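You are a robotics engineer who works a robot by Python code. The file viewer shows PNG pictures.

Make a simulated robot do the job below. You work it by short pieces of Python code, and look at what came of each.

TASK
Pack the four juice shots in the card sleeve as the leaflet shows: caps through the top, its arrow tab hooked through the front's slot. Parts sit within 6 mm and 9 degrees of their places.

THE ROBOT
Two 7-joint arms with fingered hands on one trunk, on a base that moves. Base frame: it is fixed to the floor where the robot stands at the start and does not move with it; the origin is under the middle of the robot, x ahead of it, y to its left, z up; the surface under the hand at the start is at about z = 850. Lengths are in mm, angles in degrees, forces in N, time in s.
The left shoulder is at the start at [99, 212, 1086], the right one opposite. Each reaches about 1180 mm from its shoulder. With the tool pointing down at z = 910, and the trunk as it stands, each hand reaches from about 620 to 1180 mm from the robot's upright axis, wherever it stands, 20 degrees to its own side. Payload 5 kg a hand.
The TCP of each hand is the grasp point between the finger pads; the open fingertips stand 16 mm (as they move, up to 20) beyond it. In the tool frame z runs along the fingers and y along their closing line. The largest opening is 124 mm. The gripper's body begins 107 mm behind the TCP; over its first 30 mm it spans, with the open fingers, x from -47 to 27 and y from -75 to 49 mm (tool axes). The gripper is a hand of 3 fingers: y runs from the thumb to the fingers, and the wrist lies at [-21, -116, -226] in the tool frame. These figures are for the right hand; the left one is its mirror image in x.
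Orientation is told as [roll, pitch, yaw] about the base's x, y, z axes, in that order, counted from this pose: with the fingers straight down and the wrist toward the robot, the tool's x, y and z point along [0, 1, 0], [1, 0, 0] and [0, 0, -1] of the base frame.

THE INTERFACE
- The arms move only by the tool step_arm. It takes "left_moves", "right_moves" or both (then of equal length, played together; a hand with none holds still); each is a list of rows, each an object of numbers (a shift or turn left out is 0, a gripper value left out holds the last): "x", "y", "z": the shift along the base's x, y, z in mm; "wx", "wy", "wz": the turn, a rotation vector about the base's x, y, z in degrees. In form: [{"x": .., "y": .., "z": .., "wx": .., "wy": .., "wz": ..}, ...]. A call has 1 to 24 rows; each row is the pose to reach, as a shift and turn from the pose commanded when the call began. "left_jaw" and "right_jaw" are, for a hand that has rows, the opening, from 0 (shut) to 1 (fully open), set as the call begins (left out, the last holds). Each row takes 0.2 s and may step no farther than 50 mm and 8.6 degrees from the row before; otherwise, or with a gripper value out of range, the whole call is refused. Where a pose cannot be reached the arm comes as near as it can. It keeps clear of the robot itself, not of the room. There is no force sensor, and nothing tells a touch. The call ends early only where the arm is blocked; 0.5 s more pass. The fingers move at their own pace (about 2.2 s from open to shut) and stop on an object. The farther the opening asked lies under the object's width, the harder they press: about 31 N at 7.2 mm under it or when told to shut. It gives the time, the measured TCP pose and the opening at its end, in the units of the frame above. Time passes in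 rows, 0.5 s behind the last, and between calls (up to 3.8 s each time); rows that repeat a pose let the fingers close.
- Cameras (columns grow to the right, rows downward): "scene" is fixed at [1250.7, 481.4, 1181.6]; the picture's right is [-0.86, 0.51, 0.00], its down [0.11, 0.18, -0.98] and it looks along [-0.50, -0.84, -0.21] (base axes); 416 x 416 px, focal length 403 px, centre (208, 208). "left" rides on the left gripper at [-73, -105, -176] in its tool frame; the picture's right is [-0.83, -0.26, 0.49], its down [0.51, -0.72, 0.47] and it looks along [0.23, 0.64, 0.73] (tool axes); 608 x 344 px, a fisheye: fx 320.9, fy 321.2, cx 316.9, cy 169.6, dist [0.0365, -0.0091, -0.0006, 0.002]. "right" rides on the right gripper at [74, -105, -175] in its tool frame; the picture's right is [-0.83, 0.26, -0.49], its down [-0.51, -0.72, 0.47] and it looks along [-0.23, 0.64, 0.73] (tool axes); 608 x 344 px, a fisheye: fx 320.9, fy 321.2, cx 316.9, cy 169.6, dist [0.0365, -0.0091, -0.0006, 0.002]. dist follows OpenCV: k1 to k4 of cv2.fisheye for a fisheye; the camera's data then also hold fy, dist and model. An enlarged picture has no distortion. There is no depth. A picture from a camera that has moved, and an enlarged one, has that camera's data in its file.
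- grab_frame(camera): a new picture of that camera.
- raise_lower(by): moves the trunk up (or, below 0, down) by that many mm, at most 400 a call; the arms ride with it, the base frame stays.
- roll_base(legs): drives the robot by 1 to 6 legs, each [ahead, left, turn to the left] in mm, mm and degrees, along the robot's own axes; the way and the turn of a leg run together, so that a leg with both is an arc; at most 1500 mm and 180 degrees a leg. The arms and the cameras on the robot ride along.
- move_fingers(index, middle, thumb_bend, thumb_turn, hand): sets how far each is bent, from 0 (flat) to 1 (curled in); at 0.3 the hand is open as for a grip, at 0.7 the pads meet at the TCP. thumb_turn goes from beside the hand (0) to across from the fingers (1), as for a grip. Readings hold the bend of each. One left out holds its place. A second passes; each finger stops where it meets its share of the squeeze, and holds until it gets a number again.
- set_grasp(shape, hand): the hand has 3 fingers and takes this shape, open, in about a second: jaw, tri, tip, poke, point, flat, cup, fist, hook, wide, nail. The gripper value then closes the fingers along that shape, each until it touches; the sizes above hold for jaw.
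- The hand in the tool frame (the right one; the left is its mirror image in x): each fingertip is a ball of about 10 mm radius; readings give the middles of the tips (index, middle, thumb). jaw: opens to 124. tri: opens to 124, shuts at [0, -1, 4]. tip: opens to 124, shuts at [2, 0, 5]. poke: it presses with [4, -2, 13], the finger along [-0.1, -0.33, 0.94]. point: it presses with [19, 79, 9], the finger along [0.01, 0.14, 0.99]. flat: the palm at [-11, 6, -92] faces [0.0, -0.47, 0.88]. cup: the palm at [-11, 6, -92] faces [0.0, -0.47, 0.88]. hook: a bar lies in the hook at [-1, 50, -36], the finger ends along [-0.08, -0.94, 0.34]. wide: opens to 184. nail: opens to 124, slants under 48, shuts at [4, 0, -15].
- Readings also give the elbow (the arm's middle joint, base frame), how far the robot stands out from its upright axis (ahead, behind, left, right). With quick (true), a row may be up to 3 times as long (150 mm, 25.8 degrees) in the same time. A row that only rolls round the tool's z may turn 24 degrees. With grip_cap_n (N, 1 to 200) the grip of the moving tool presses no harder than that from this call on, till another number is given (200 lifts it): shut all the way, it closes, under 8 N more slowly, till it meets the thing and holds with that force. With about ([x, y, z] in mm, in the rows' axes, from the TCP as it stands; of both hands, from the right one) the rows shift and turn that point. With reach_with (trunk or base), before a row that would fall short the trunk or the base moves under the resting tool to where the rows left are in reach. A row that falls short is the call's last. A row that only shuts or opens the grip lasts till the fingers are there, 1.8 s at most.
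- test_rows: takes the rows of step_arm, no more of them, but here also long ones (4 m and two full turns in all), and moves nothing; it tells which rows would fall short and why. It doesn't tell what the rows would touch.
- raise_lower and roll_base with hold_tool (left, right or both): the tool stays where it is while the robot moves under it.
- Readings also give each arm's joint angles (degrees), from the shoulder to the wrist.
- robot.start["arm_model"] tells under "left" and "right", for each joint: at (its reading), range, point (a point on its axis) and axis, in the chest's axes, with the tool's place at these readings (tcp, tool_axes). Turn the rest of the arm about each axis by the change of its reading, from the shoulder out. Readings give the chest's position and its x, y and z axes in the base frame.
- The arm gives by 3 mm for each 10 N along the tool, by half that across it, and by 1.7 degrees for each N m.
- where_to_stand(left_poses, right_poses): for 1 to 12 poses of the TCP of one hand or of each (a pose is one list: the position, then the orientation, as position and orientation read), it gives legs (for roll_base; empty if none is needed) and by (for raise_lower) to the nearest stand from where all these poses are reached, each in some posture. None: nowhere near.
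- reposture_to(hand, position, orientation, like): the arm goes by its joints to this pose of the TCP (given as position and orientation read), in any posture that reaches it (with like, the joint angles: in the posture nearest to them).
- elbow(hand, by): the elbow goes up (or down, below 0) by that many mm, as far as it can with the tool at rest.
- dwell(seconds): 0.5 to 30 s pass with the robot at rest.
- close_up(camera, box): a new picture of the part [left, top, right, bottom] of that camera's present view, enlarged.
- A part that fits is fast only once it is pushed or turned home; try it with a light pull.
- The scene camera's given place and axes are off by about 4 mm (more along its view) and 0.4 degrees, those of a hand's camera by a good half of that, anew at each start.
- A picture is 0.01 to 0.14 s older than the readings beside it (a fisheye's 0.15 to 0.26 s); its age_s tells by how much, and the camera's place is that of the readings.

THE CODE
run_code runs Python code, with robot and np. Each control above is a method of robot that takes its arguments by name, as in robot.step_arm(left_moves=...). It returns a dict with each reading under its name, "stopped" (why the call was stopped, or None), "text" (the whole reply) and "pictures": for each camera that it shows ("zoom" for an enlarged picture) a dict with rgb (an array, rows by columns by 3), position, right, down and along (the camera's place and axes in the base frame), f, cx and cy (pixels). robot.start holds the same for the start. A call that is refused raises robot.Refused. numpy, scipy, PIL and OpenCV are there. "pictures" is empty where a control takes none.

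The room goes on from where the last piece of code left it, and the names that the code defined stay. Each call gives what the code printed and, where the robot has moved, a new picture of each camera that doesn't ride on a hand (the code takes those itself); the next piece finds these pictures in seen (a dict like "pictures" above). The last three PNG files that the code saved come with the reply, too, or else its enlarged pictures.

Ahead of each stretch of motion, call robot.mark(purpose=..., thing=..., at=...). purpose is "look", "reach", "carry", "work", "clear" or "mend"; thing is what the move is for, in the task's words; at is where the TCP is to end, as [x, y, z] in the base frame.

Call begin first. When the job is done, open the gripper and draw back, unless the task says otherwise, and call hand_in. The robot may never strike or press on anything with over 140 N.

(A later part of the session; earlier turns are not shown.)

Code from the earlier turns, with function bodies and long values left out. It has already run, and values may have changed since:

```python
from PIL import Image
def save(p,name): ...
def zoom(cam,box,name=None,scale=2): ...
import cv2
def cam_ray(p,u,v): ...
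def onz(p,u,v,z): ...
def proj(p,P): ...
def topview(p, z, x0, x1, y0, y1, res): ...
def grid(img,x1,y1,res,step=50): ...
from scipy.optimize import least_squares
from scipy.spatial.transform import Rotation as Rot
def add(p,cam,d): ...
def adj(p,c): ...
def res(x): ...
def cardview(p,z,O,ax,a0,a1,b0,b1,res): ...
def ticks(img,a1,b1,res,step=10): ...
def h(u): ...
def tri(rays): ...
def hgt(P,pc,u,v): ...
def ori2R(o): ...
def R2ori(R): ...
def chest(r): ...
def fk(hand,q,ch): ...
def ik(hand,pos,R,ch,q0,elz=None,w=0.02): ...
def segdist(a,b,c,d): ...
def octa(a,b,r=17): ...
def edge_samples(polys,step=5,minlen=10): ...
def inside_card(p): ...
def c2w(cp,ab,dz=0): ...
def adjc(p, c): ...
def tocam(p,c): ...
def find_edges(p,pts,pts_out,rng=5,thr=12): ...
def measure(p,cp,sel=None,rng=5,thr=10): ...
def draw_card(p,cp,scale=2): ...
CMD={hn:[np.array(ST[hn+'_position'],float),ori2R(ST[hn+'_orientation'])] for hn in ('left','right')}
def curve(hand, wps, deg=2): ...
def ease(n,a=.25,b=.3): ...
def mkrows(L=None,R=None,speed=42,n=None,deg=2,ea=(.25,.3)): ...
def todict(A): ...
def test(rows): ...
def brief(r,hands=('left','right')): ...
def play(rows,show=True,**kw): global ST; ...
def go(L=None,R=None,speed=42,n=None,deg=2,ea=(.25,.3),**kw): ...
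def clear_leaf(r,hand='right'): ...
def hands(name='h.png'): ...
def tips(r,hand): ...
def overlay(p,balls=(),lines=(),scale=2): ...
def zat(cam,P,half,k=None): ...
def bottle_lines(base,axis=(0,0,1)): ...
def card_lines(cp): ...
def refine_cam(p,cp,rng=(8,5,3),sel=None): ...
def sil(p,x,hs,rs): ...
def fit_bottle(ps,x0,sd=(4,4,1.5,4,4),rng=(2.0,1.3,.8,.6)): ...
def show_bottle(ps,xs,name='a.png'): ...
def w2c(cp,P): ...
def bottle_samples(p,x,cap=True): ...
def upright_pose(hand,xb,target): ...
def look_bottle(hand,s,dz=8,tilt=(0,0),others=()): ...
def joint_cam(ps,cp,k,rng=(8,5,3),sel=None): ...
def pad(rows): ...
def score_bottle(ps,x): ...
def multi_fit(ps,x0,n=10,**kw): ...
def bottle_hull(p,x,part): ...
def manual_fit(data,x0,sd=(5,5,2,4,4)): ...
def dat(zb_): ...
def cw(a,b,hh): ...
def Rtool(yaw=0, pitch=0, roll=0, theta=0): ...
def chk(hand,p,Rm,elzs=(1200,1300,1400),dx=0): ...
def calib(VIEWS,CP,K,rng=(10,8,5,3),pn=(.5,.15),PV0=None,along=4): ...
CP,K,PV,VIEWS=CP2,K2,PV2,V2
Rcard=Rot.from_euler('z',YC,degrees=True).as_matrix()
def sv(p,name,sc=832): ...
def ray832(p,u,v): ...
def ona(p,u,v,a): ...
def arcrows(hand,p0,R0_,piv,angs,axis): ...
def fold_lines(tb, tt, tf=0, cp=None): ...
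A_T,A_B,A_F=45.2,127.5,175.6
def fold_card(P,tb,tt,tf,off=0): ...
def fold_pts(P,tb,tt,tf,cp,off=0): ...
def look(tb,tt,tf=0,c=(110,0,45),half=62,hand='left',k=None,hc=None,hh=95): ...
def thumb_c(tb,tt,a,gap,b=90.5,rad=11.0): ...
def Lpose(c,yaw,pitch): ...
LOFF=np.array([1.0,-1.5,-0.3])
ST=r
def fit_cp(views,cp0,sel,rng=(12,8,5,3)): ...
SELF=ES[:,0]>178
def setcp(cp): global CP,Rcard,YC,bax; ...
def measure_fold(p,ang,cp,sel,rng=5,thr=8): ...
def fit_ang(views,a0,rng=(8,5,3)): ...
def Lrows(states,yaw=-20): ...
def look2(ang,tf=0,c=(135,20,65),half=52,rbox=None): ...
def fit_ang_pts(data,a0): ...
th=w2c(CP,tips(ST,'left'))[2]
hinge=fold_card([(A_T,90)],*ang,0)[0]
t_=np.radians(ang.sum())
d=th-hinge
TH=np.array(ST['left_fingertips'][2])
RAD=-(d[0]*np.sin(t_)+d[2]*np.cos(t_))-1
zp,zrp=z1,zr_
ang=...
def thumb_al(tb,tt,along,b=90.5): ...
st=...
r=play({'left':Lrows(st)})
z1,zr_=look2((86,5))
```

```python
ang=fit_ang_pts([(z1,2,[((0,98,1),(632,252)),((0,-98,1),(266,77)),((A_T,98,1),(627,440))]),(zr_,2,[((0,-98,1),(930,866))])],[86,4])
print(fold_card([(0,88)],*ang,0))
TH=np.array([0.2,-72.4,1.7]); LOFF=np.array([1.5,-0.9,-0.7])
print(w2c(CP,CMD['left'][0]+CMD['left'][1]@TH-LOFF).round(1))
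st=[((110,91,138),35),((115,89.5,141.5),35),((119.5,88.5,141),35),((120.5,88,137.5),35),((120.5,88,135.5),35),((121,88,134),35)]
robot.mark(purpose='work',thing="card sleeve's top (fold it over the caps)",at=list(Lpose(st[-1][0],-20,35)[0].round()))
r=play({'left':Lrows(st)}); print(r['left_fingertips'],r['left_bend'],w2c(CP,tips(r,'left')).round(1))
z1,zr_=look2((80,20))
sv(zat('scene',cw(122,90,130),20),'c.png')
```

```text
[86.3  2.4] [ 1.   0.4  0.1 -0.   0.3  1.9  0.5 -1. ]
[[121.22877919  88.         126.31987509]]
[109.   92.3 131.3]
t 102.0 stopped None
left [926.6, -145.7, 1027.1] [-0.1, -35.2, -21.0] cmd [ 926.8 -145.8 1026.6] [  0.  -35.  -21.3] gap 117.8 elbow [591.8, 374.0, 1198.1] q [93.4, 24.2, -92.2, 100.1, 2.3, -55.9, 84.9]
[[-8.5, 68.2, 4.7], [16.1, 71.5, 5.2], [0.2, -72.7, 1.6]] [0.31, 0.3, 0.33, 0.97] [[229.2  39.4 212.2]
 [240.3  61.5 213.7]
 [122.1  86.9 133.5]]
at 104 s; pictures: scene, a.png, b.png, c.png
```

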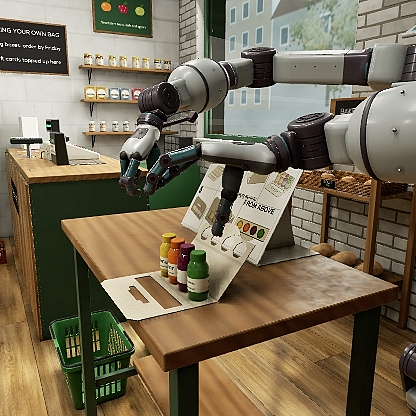

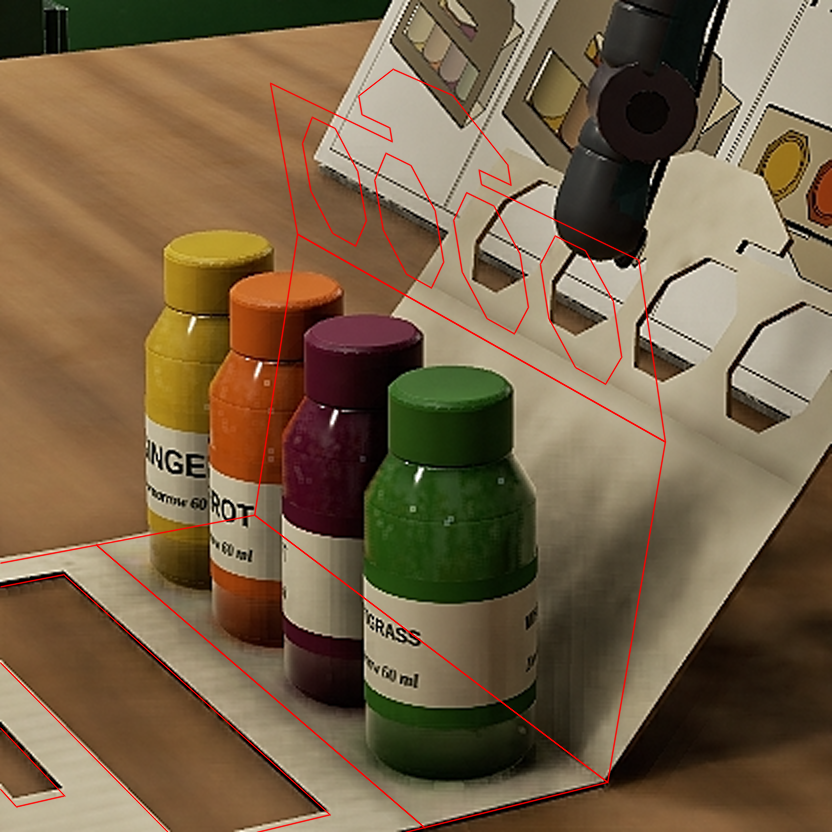

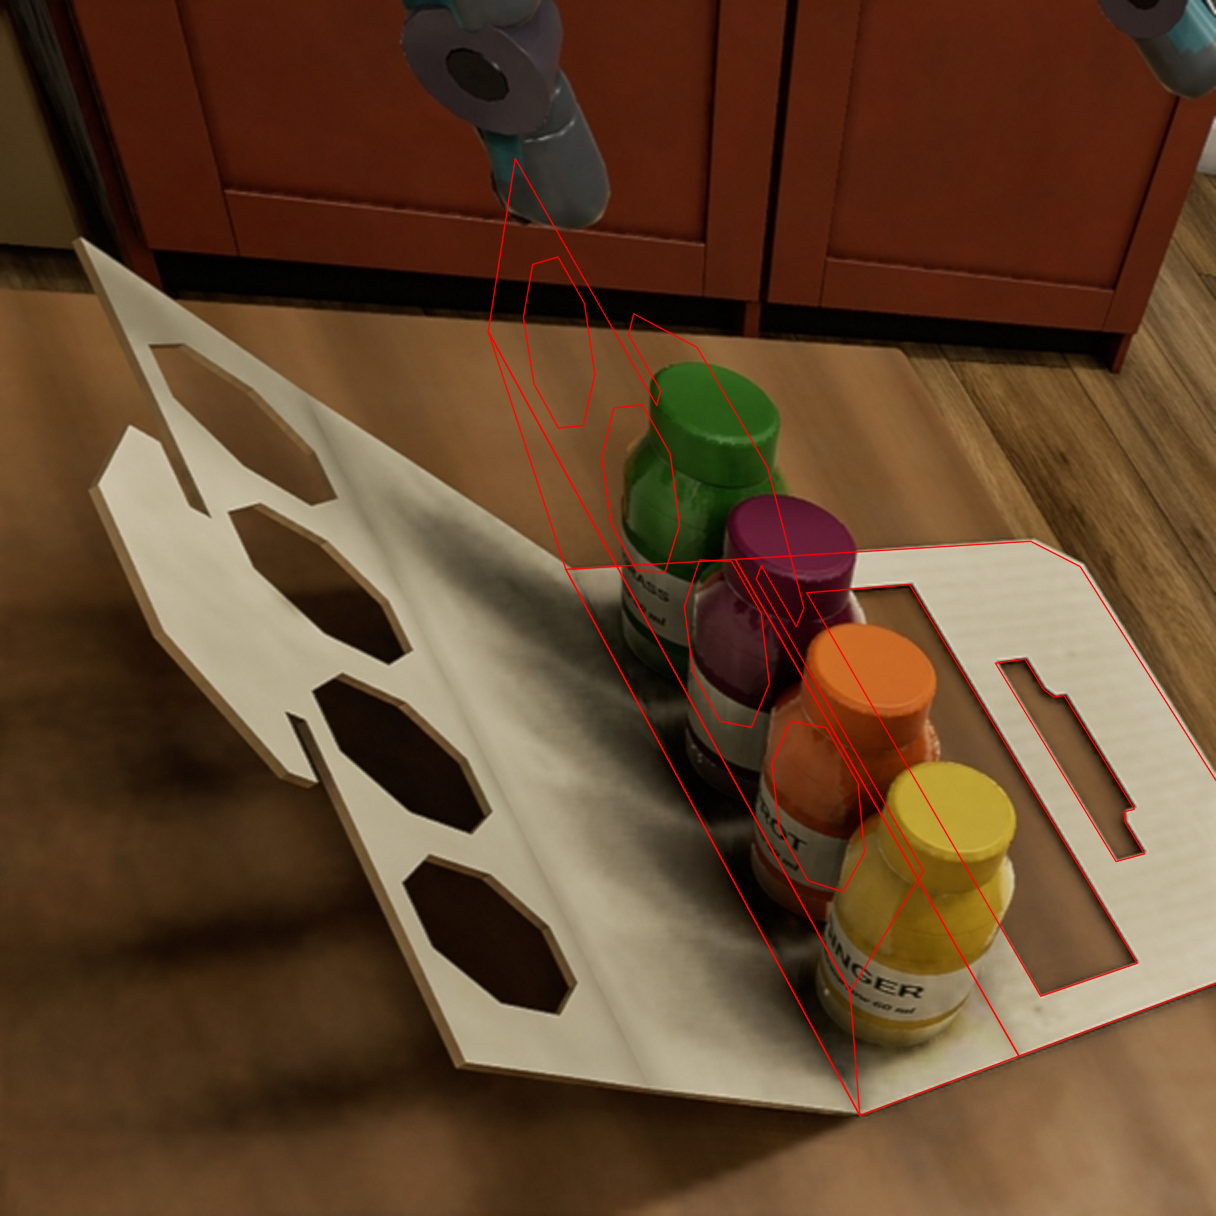

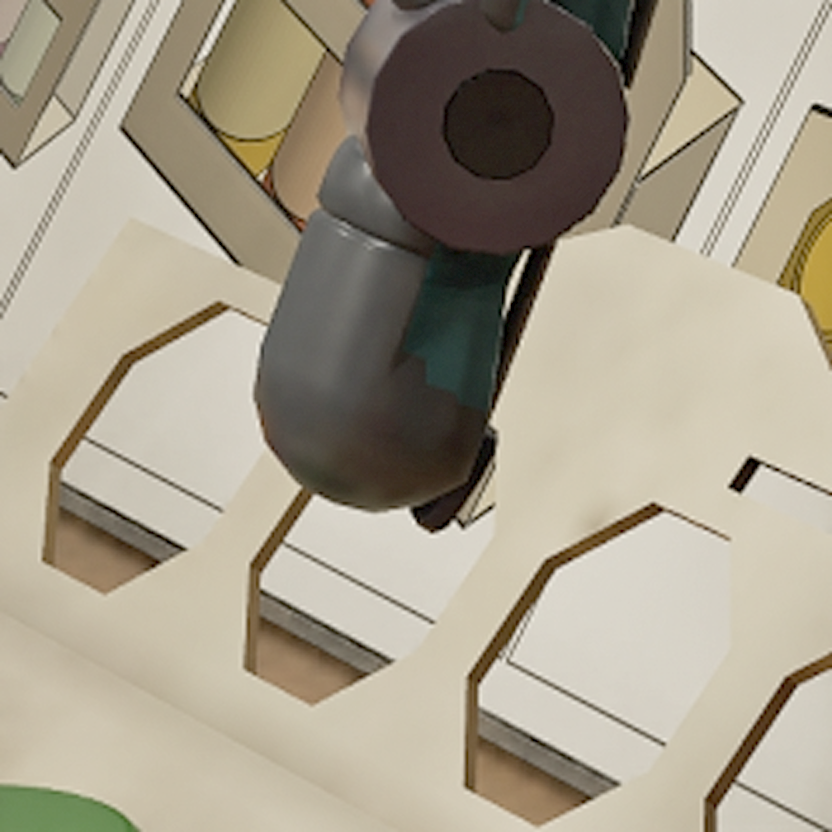

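```python
ang=fit_ang_pts([(zr_,2,[((0,-98,1),(460,1062)),((0,98,1),(81,237))])],[46,0])
z1=zat('scene',cw(100,20,60),58); zrr=zoom('right',[20,20,290,215]); kk,nn=joint_cam([zrr],CP,K['right'],sel=SELF); print((kk-K['right']).round(2),nn)
ang=fit_ang([adjc(zrr,kk)],ang); Image.fromarray(overlay(z1,lines=fold_lines(*ang))).save('a.png')
za_=zat('scene',cw(240,0,0),52); zb2=zat('scene',cw(170,60,0),35); print(fit_cp([za_,zb2],CP,SELF).round(2),CP.round(2))
def Rside(theta,psi=90):
    t,s_=np.radians([theta,psi]); rad=np.array([-np.cos(t),0,np.sin(t)]); nin=np.array([np.sin(t),0,np.cos(t)]); b=np.array([0,1.,0])
    z=-(np.cos(s_)*rad+np.sin(s_)*b); y=nin; return Rcard@np.array([np.cross(y,z),y,z]).T
def top_pt(tb,tt,along,b,off=0): return fold_card([(A_T-along,b)],tb,tt,0,off)[0]
ch=chest(ST); q=np.array(ST['left_joint angles'])
for tb,tt,thh,psi in ((46,0,60,30),(46,0,55,65),(60,0,62,78),(80,0,80,90),(85,20,110,90),(85,45,135,90),(90,70,160,90),(90,90,175,90),(90,100,180,90)):
    p=cw(*top_pt(tb,tt,33,93))
    q,e,P=ik('left',p,Rside(thh,psi),ch,q,1100,w=0.02); print(tb,tt,q.round(),round(e,1),P[3].round(),P[5].round())
```

```text
[46.1 10.3] [ 4.1  1.5 -3.6  0. ]
[ 1.82 -0.69  1.87 -0.09 -0.06 -0.  ] [115]
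[132] 0.43 [49.7  1.4]
[140, 43] 0.63
[ 747.94 -208.68  850.34   -1.62] [ 748.03 -208.62  850.34   -1.33]
46 0 [ 77.  34. -91. 113. -14. -55. 112.] 0.0 [ 512.  446. 1100.] [ 608.   19. 1034.]
46 0 [ 76.  37. -97.  99. 102.  32.   8.] 0.0 [ 494.  471. 1100.] [664. 100. 928.]
60 0 [ 77.  35. -96.  92.  82.  32.  42.] 0.0 [ 504.  457. 1100.] [711. 110. 918.]
80 0 [ 78.  33. -94.  86.  73.  28.  74.] 0.0 [ 516.  439. 1100.] [753. 110. 922.]
85 20 [ 77.  34. -85.  89.  99.   2.  71.] 0.0 [ 510.  450. 1100.] [768. 109. 983.]
85 45 [ 76.  33. -79.  87.  90. -20.  99.] 0.0 [ 516.  440. 1100.] [ 800.  109. 1023.]
90 70 [ 77.  28. -74.  78. 102. -40. 106.] 0.0 [ 534.  409. 1100.] [ 854.  107. 1044.]
90 90 [ 78.  25. -72.  72. 108. -51. 111.] 0.0 [ 545.  386. 1100.] [ 885.  107. 1045.]
90 100 [ 78.  24. -72.  70. 110. -55. 113.] 0.0 [ 549.  378. 1100.] [ 894.  106. 1042.]
at 108 s; pictures: a.png
```

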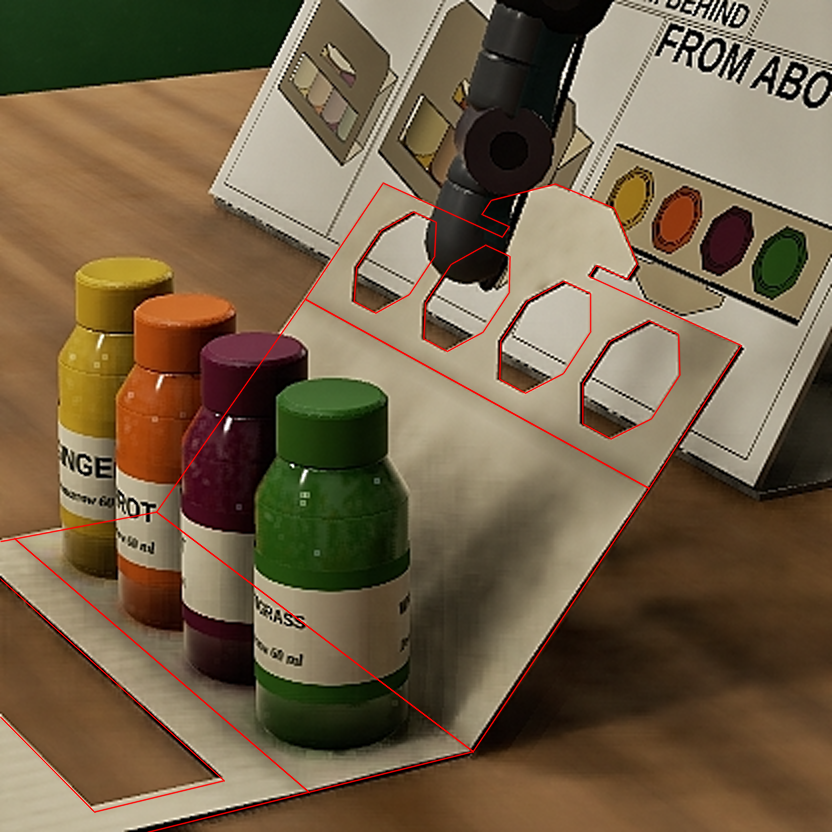

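```python
setcp(np.array([747.94,-208.68,850.34,-1.62]))
PIN=np.array([-2,0,5.])
def pinch_pose(tb,tt,thh,along=33,b=93,psi=90):
    Rm=Rside(thh,psi); return cw(*top_pt(tb,tt,along,b))-Rm@PIN,Rm
ppre,Rpre=pinch_pose(49.7,1.4,62,b=128)
q0=np.array(ST['left_joint angles']); q1,e,P=ik('left',ppre,Rpre,ch,np.array([77,35,-96,92,82,32,42.]),1120); print(q1.round(),e,P[3].round(),ppre.round())
tipsT=np.array([[-2,70,4],[0,-72,2.]])
for u in np.linspace(0,1,9):
    p,Rm,P=fk('left',q0+(q1-q0)*u,ch); print(round(u,2),w2c(CP,p).round(),w2c(CP,p+tipsT@Rm.T).round().tolist(),P[5].round())
```

```text
base centre moved [151.4  -0.8  -0. ] yaw -0.29
[  82.   34. -108.   85.   71.   50.   63.] 0.00010193108997220179 [ 520.  451. 1120.] [806. -77. 936.]
0.0 [174.  68. 177.] [[230.0, 47.0, 214.0], [120.0, 87.0, 134.0]] [ 722.  -45. 1145.]
0.12 [142.  50. 116.] [[198.0, 21.0, 145.0], [85.0, 77.0, 81.0]] [ 731.  -26. 1109.]
0.25 [104.  37.  72.] [[160.0, 1.0, 96.0], [46.0, 68.0, 43.0]] [ 737.   -5. 1072.]
0.38 [68. 28. 48.] [[123.0, -10.0, 70.0], [11.0, 62.0, 22.0]] [ 741.   17. 1036.]
0.5 [41. 26. 41.] [[95.0, -12.0, 63.0], [-17.0, 60.0, 15.0]] [ 742.   41. 1000.]
0.62 [26. 33. 46.] [[81.0, -2.0, 72.0], [-33.0, 63.0, 18.0]] [740.  66. 964.]
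0.75 [25. 52. 59.] [[82.0, 24.0, 88.0], [-36.0, 75.0, 29.0]] [736.  93. 929.]
0.88 [36. 85. 74.] [[96.0, 67.0, 106.0], [-27.0, 97.0, 41.0]] [729. 121. 896.]
1.0 [ 54. 133.  86.] [[115.0, 129.0, 120.0], [-9.0, 131.0, 52.0]] [720. 151. 863.]
at 108 s; pictures: none, as the robot has not moved
```

```python
def sim(hand,A,every=2,w=0.3):
    p0,R0_=CMD[hand]; q=np.array(ST[hand+'_joint angles']); ch=chest(ST)
    for i,a_ in enumerate(A):
        p=p0+a_[:3]; Rm=Rot.from_rotvec(np.radians(a_[3:])).as_matrix()@R0_
        q,e,P=ik(hand,p,Rm,ch,q,None,w=w)
        if i%every==0 or i==len(A)-1: print(i,w2c(CP,p).round(),q.round(),round(e,1),'elb',P[3].round(),'wr',P[5].round())
ppre,Rpre=pinch_pose(49.7,1.4,65,b=122)
rows=mkrows(L=[(cw(130,125,165),Rside(125,60)),(cw(80,140,125),Rside(105,90)),(ppre+[0,8,0],Rpre),(ppre,Rpre)],speed=44)
print(len(rows['left'])); sim('left',rows['left']); test(rows)
# the fold that follows, as one long test
Rc=CMD['left'][1]; pc=CMD['left'][0]
ex=[]
for tb,tt,thh in ((50,10,65),(65,10,80),(85,10,100),(85,40,130),(88,70,160),(90,100,175)):
    p,Rm=pinch_pose(tb,tt,thh); ex.append(np.r_[p-pc,np.degrees(Rot.from_matrix(Rm@Rc.T).as_rotvec())])
print(robot.test_rows(left_moves=todict(np.vstack([rows['left'][1::2],rows['left'][-1:],ex])))['text'])
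```

```text
29
0 [177.  68. 176.] [ 94.  24. -92. 100.   3. -55.  85.] 0.0 elb [ 590.  375. 1200.] wr [ 726.  -44. 1146.]
2 [175.  71. 176.] [ 94.  25. -91. 100.   7. -55.  85.] 0.0 elb [ 589.  379. 1201.] wr [ 730.  -38. 1153.]
4 [170.  76. 175.] [ 94.  26. -90. 100.  14. -53.  87.] 0.0 elb [ 586.  387. 1203.] wr [ 739.  -27. 1165.]
6 [163.  84. 173.] [ 94.  28. -87.  99.  26. -51.  88.] 0.0 elb [ 581.  400. 1205.] wr [ 755.   -6. 1179.]
8 [155.  94. 170.] [ 93.  30. -85.  98.  39. -47.  89.] 0.0 elb [ 573.  417. 1203.] wr [ 774.   22. 1186.]
10 [145. 104. 167.] [ 91.  32. -83.  96.  53. -43.  88.] 0.0 elb [ 562.  434. 1195.] wr [ 792.   55. 1181.]
12 [134. 114. 162.] [ 88.  34. -80.  94.  66. -39.  87.] 0.0 elb [ 547.  450. 1179.] wr [ 804.   89. 1163.]
14 [121. 124. 155.] [ 83.  37. -77.  94.  79. -34.  84.] 0.0 elb [ 524.  468. 1151.] wr [ 803.  125. 1128.]
16 [102. 133. 142.] [ 75.  39. -74.  96.  81. -21.  83.] 0.0 elb [ 486.  488. 1109.] wr [ 770.  151. 1066.]
18 [ 84. 137. 126.] [ 69.  41. -75.  98.  79.  -4.  78.] 0.0 elb [ 458.  497. 1080.] wr [ 731.  157. 1000.]
20 [ 71. 138. 111.] [ 70.  40. -83.  95.  69.  14.  79.] 0.0 elb [ 459.  494. 1078.] wr [713. 156. 945.]
22 [ 63. 137. 100.] [ 69.  39. -85.  92.  62.  24.  76.] 0.0 elb [ 460.  484. 1068.] wr [711. 155. 911.]
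24 [ 58. 134.  92.] [ 68.  37. -86.  89.  57.  31.  74.] 0.0 elb [ 461.  474. 1059.] wr [713. 152. 887.]
26 [ 55. 131.  87.] [ 67.  36. -86.  87.  55.  35.  73.] 0.0 elb [ 463.  466. 1053.] wr [715. 149. 873.]
28 [ 54. 127.  86.] [ 67.  36. -86.  86.  54.  36.  72.] 0.0 elb [ 464.  461. 1049.] wr [716. 145. 868.]
every row is in reach
left fingertips at the last pose, as now bent (base frame): [[875.0, -81.0, 973.0], [885.0, -81.0, 949.0], [742.0, -75.0, 927.0]]
every row is in reach
left fingertips at the last pose, as now bent (base frame): [[922.0, -120.0, 858.0], [898.0, -119.0, 853.0], [901.0, -117.0, 998.0]]
at 110 s; pictures: scene
```

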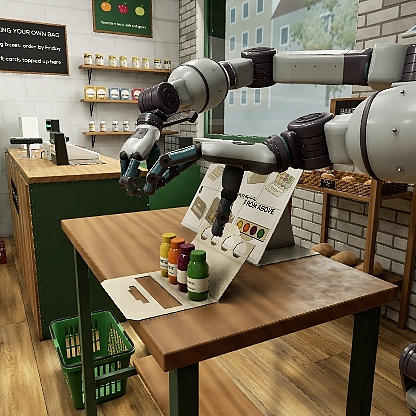

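```python
rows=mkrows(L=[(cw(125,125,160),Rside(112,62)),(cw(72,138,115),Rside(92,90)),(ppre,Rpre)],speed=46,ea=(.15,.25))
print(len(rows['left'])); sim('left',rows['left'],4)
t1=robot.test_rows(left_moves=todict(rows['left'][:24]))['text']; print(t1)
if 'every row' in t1 and len(rows['left'])<=24:
    robot.mark(purpose='mend',thing="card sleeve's top flap (pinch its left end, after it sprang back)",at=list(ppre.round()))
    r=robot.set_grasp(shape='tip',hand='left'); ST=r; print(r['left_fingertips'])
    r=play(rows,left_jaw=0.3); print(r['left_fingertips'],w2c(CP,tips(r,'left')).round(1),top_pt(49.7,1.4,33,93))
    tl=tips(r,'left'); c=cw(54,105,86)
    n1=zat('scene',c,40); n2=zat('right',c,35,kk); n3=zat('left',c,70)
    Image.fromarray(np.hstack([overlay(n1,[(tl[0],10),(tl[2],10)],fold_lines(49.7,1.4)),cv2.resize(overlay(n2,[(tl[0],10),(tl[2],10)],fold_lines(49.7,1.4)),(832,832),interpolation=cv2.INTER_AREA)])).save('a.png')
    Image.fromarray(overlay(n3,[(tl[0],10),(tl[2],10)],fold_lines(49.7,1.4))).save('b.png')
```

```text
22
0 [176.  69. 176.] [ 93.  24. -92. 100.   4. -55.  85.] 0.0 elb [ 590.  376. 1199.] wr [ 727.  -42. 1146.]
4 [160.  86. 171.] [ 92.  29. -87. 100.  22. -48.  90.] 0.0 elb [ 574.  411. 1195.] wr [ 749.    5. 1166.]
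8 [137. 108. 161.] [ 89.  35. -84.  98.  46. -35.  94.] 0.0 elb [ 546.  454. 1181.] wr [ 775.   76. 1150.]
12 [103. 130. 141.] [ 81.  40. -84.  97.  67. -12.  91.] 0.0 elb [ 502.  494. 1144.] wr [ 762.  145. 1061.]
16 [ 67. 132. 104.] [ 65.  38. -78.  93.  55.  18.  82.] 0.0 elb [ 447.  481. 1050.] wr [714. 152. 923.]
20 [ 55. 127.  86.] [ 63.  35. -79.  86.  47.  33.  77.] 0.0 elb [ 446.  459. 1029.] wr [716. 145. 870.]
21 [ 54. 127.  86.] [ 63.  35. -79.  86.  46.  33.  77.] 0.0 elb [ 447.  458. 1028.] wr [716. 145. 868.]
every row is in reach
left fingertips at the last pose, as now bent (base frame): [[863.0, -90.0, 974.0], [877.0, -90.0, 952.0], [740.0, -83.0, 906.0]]
[[-0.1, 70.6, 3.4], [12.5, -4.0, -53.4], [0.2, -72.7, 1.6]]
t 118.2 stopped None
left [802.3, -83.7, 935.8] [-89.7, -24.7, -1.7] cmd [805.9 -83.3 936. ] [-90.  -25.   -1.6] gap 37.0 elbow [438.9, 458.0, 1017.8] q [60.5, 35.1, -75.7, 86.6, 42.6, 31.5, 78.5]
[[-2.3, 28.1, 5.1], [12.9, -3.4, -56.9], [-0.5, -29.7, 2.8]] [[ 75.4 121.3  99.3]
 [ 53.1 183.4  72.6]
 [ 23.6 123.7  73.5]] [53.54642024 93.         87.44962744]
at 118 s; pictures: scene, a.png, b.png
```

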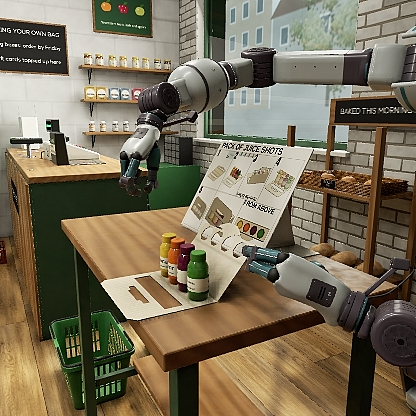

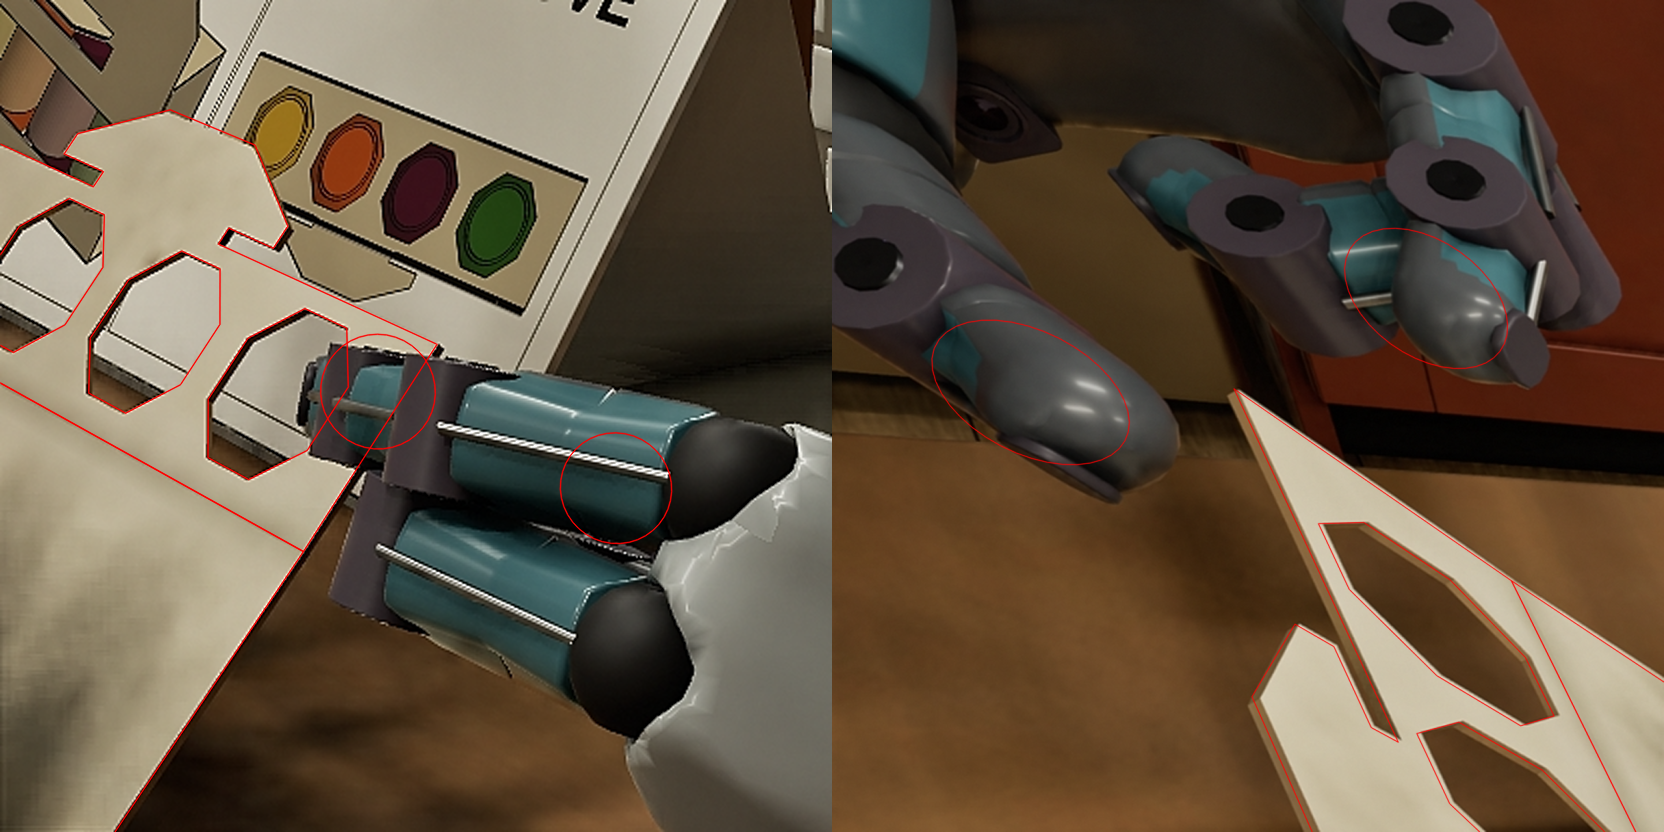

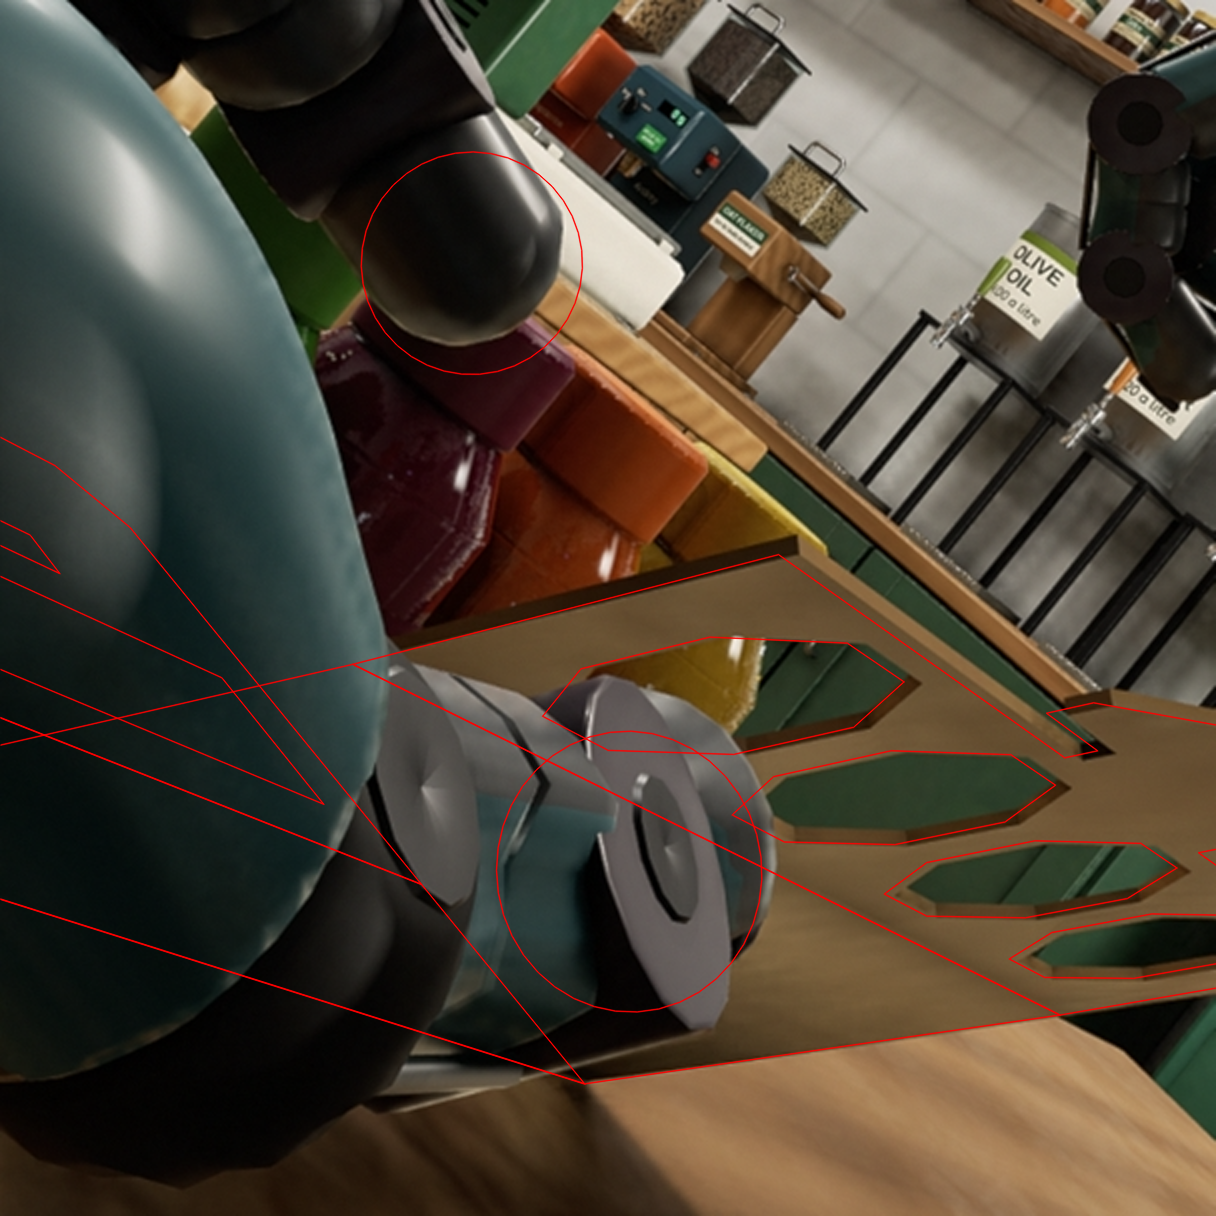

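```python
def ray2(p,u,v): return cam_ray(p,(u+.5)/2-.5,(v+.5)/2-.5)
P,e=tri([ray832(n2,628,308),ray2(n3,463,250)]); print('index',w2c(CP,P).round(1),np.round(e,1))
for nm,uv in (('index',(628,308)),('thumb',(270,415))):
    o,d=ray832(n2,*uv); oc=w2c(CP,o); dc=Rcard.T@d
    print(nm,[(oc+dc*(b-oc[1])/dc[1]).round(1) for b in (119,121,123)])
Rm=CMD['left'][1]; print('by command',w2c(CP,CMD['left'][0]+np.array(ST['left_fingertips'])@Rm.T).round(1))
p,Rm,P_=fk('left',ST['left_joint angles'],chest(ST)); print('fk',p.round(1))
g=robot.grab_frame(camera='left')['pictures']['left']; print(g['position'],(CMD['left'][0]+CMD['left'][1]@[-73,-105,-176]).round(1))
```

```text
index [ 79.  119.3  99.6] [0.2 0.2]
index [array([ 79., 119., 100.]), array([ 79.3, 121. ,  98.6]), array([ 79.7, 123. ,  97.2])]
thumb [array([ 30.3, 119. ,  74.2]), array([ 30.3, 121. ,  72.6]), array([ 30.3, 123. ,  71. ])]
by command [[ 78.9 121.9  99.6]
 [ 56.8 183.9  72.5]
 [ 27.3 124.2  73.5]]
fk [803.  -82.6 936. ]
[683.6  96.8 959.2] [684.9  96.2 957.8]
at 118 s; pictures: none, as the robot has not moved
```

```python
AL,BB=34,94.3
p,Rm=pinch_pose(49.7,1.4,65,along=AL,b=BB)
robot.mark(purpose='reach',thing="card sleeve's top flap",at=list(p.round()))
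r=go(L=[(p,Rm)],n=3,left_jaw=0.17)
r=robot.step_arm(left_moves=[{}],left_jaw=0,grip_cap_n=12); ST=r; brief(r,['left']); print(r['left_fingertips'],r['left_bend'])
c=cw(54,95,86)
n1=zat('scene',c,36); n2=zat('right',c,30,kk); n3=zat('left',c,60)
sv(n1,'a.png'); sv(n2,'b.png'); sv(n3,'c.png')
ang=fit_ang([adjc(zoom('right',[20,20,290,215]),kk)],[47,10])
```

```text
t 119.2 stopped None
left [803.8, -109.8, 937.1] [-89.7, -24.7, -1.7] cmd [ 804.5 -110.9  936.8] [-90.  -25.   -1.6] gap 24.1 elbow [441.9, 442.1, 1007.7] q [59.9, 32.7, -74.7, 86.4, 42.9, 29.6, 76.8]
t 120.7 stopped None
left [802.6, -111.2, 936.8] [-89.7, -24.7, -1.7] cmd [ 804.5 -110.9  936.8] [-90.  -25.   -1.6] gap 0.0 elbow [441.9, 442.1, 1007.7] q [59.8, 32.6, -74.6, 86.4, 42.9, 29.5, 76.7]
[[-4.3, 8.3, 5.2], [12.7, -4.8, -59.3], [-0.1, -8.9, 3.0]] [0.7, 0.94, 0.7, 1.0]
[128] 0.45 [49.5  1.5]
at 121 s; pictures: scene, a.png, b.png, c.png
```

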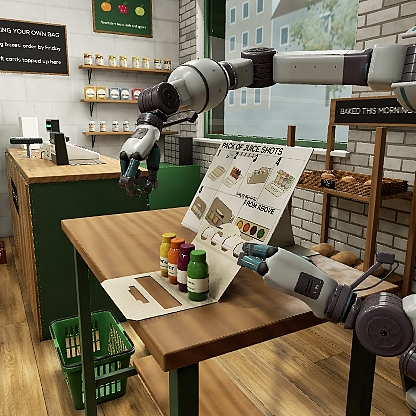

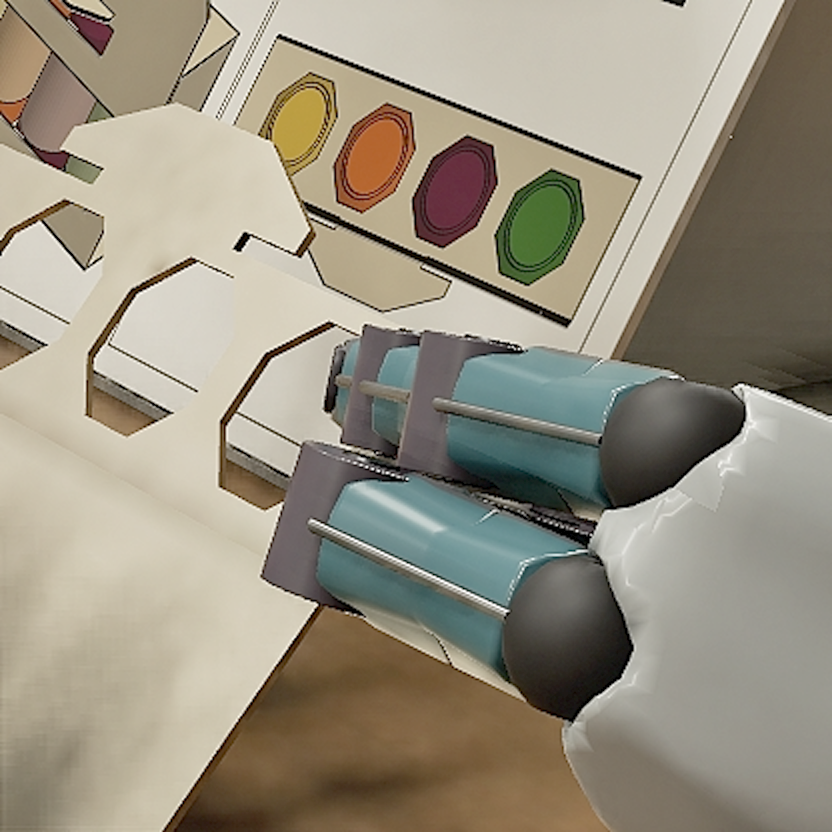

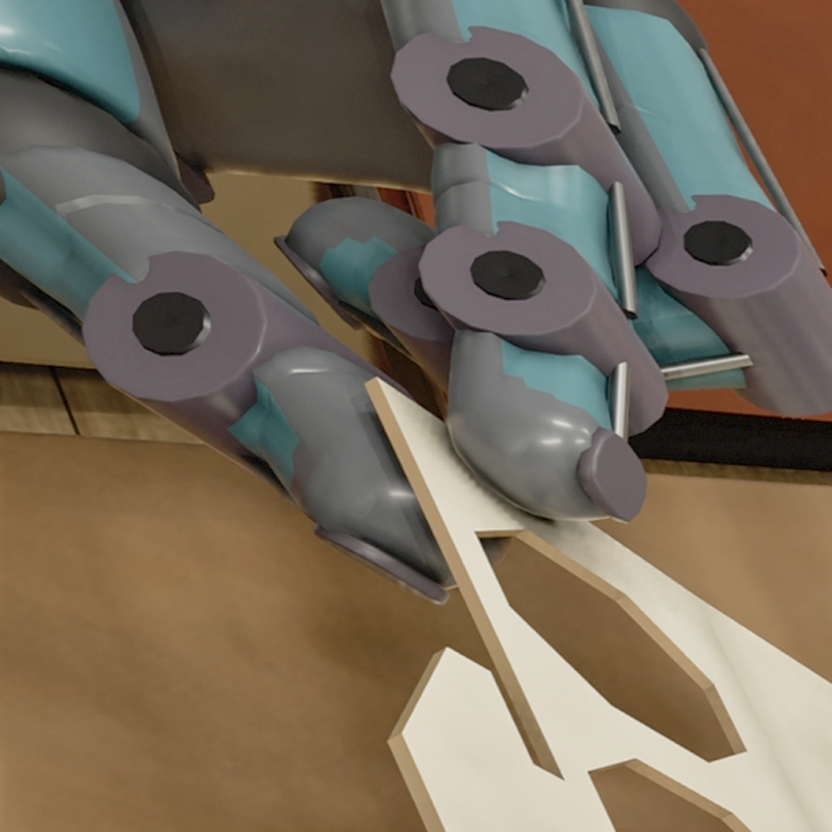

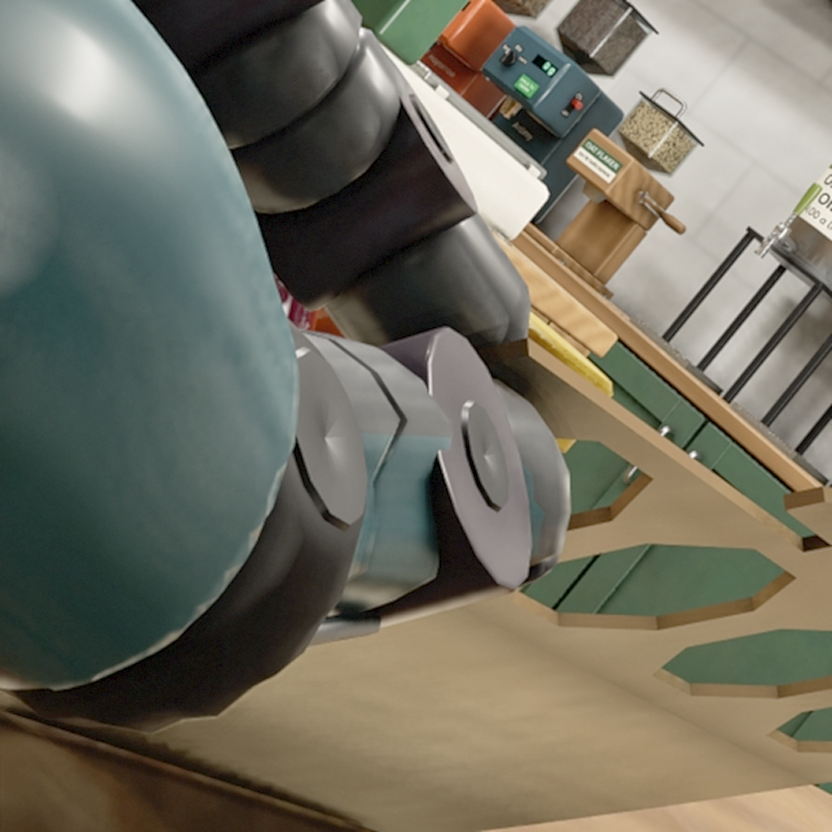

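```python
PIN=np.array([-2,0,5.])
def frows(states):
    out=[]; pc,Rc=CMD['left']
    for tb,tt,lead in states:
        p,Rm=pinch_pose(tb,tt,tb+tt+lead,along=AL,b=BB); out.append(np.r_[p+FOFF-pc,np.degrees(Rot.from_matrix(Rm@Rc.T).as_rotvec())])
    return np.array(out)
FOFF=np.zeros(3)
st=[(52,1.5,14),(57,2,14),(63.5,2.5,14.5),(70,3,15),(76,4,16),(81,5,17.5),(84,8,19),(85,14,20),(85,21,20),(85,27,20),(85,30,20)]
rows={'left':frows(st)}; test(rows)
robot.mark(purpose='work',thing="card sleeve's back and top (fold up and over)",at=list(pinch_pose(85,30,135,AL,BB)[0].round()))
r=play(rows); print(r['left_fingertips'],r['left_bend'])
z1,zr_=look2((85,30))
sv(zat('right',cw(135,95,112),30,kk),'c.png')
```

```text
every row is in reach
left fingertips at the last pose, as now bent (base frame): [[891.0, -118.0, 958.0], [872.0, -54.0, 956.0], [876.0, -116.0, 967.0]]
t 123.4 stopped None
left [883.7, -112.9, 961.3] [-89.9, 44.9, -1.8] cmd [ 884.  -113.2  960.7] [-90.   45.   -1.6] gap 0.0 elbow [524.8, 452.9, 1133.1] q [81.7, 34.7, -86.3, 89.2, 95.0, -15.1, 98.9]
[[-4.5, 6.7, 4.2], [13.5, -1.6, -70.5], [0.8, -8.8, 2.4]] [0.7, 1.0, 0.7, 1.0]
at 123 s; pictures: scene, a.png, b.png, c.png
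```

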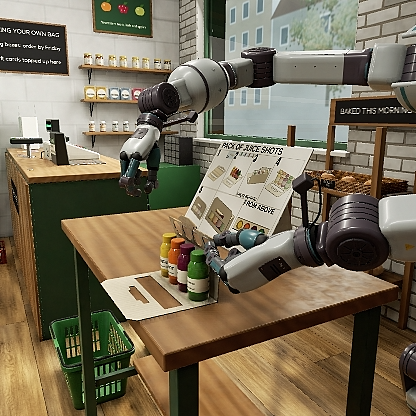

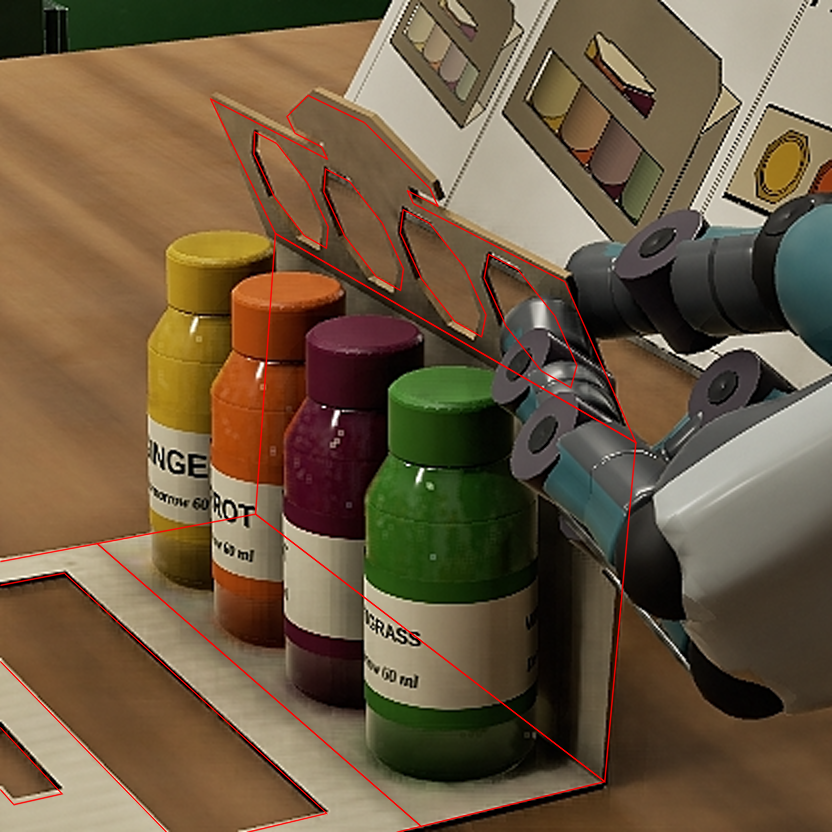

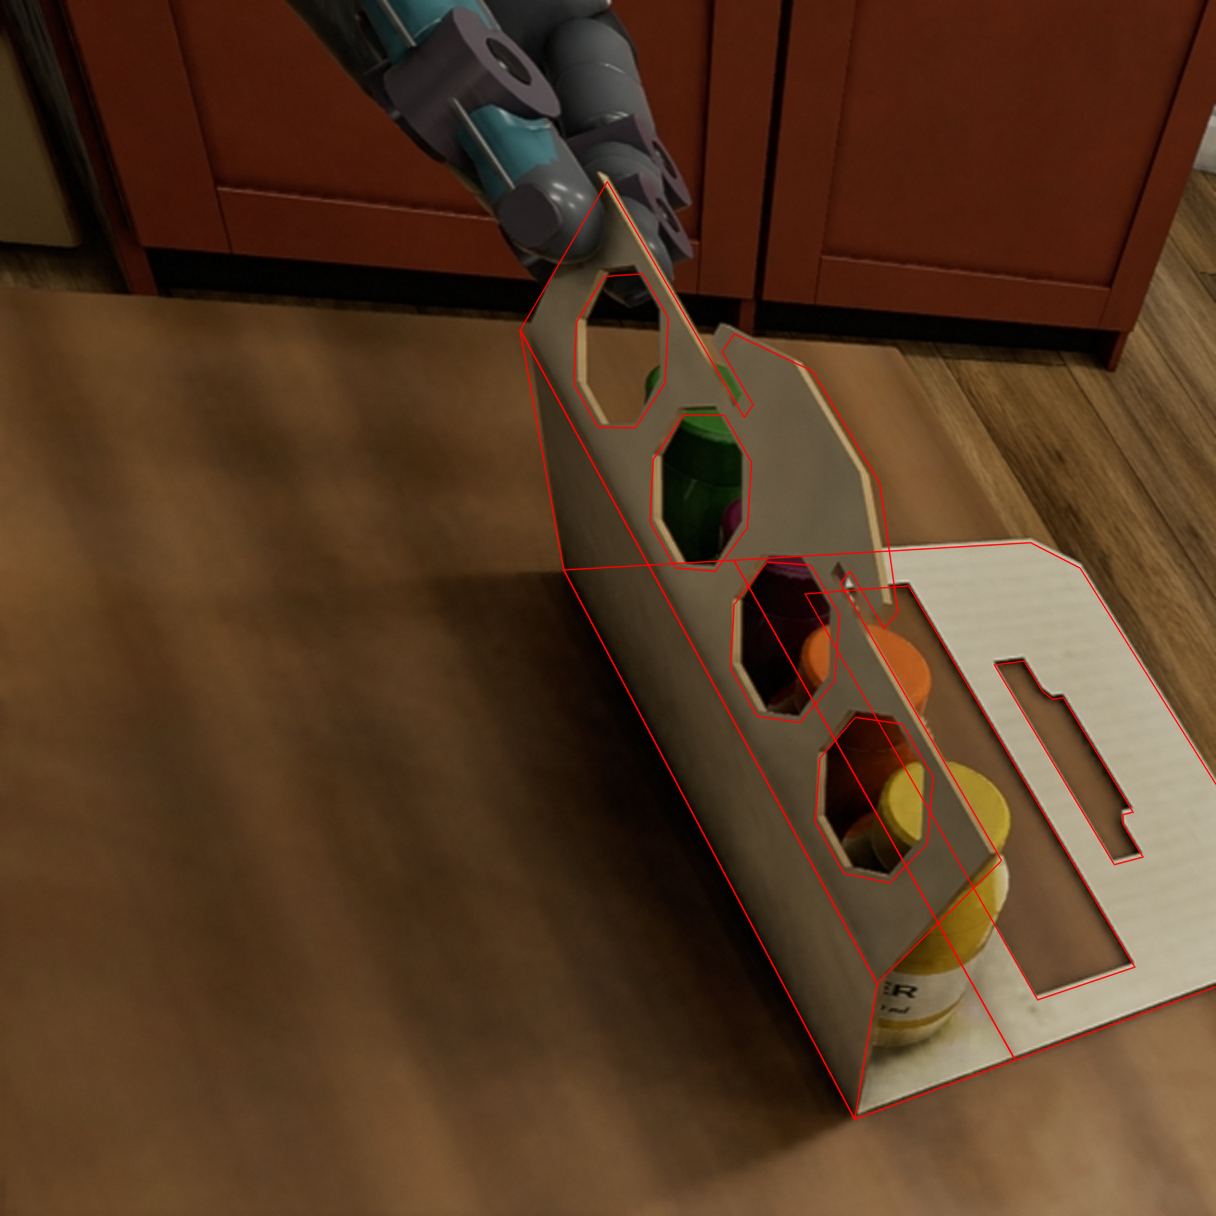

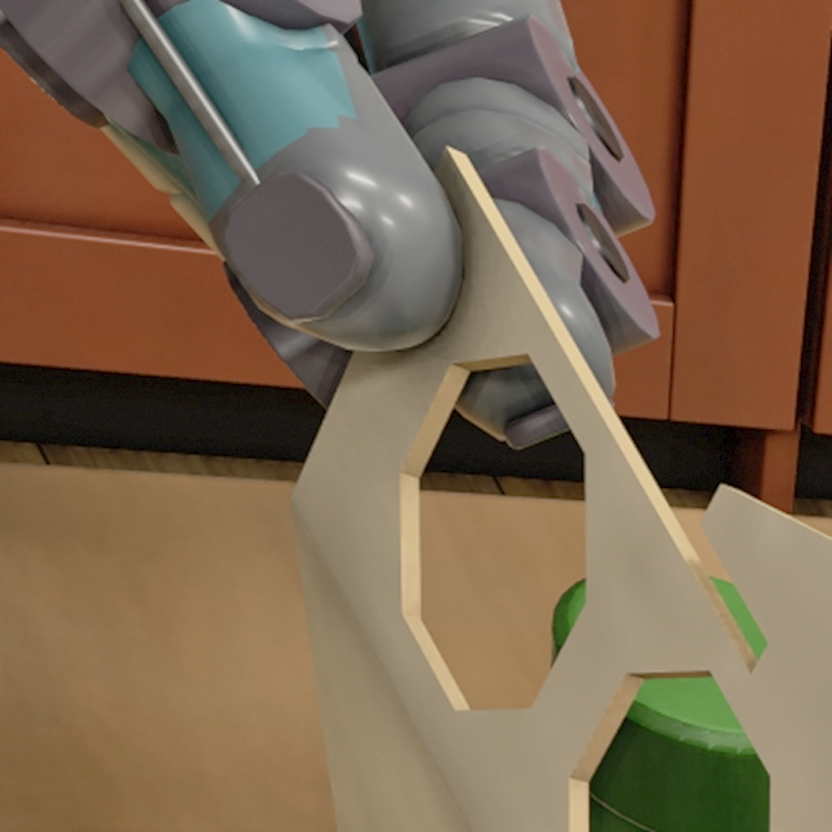

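```python
st=[(85.3,33,19.5),(86,39,18.5),(87,46,17),(88,53,15.5),(89,59,14.5),(89.7,63,14),(90,65,14)]
r=play({'left':frows(st)}); print(r['left_fingertips'],r['left_bend'])
z1,zr_=look2((90,65),c=(150,10,60),half=46)
zc_=zat('right',cw(152,0,92),62,kk); sv(zc_,'c.png',1216)
```

```text
t 125.1 stopped None
left [906.7, -113.7, 946.8] [-90.4, 79.1, -2.0] cmd [ 907.  -113.8  945.6] [-90.   79.   -1.6] gap 0.0 elbow [553.8, 411.6, 1139.9] q [83.8, 29.1, -82.2, 76.7, 114.5, -41.9, 107.2]
[[-4.5, 6.7, 4.2], [13.5, -1.6, -70.5], [0.3, -8.9, 2.7]] [0.7, 1.0, 0.7, 1.0]
at 125 s; pictures: scene, a.png, b.png, c.png
```

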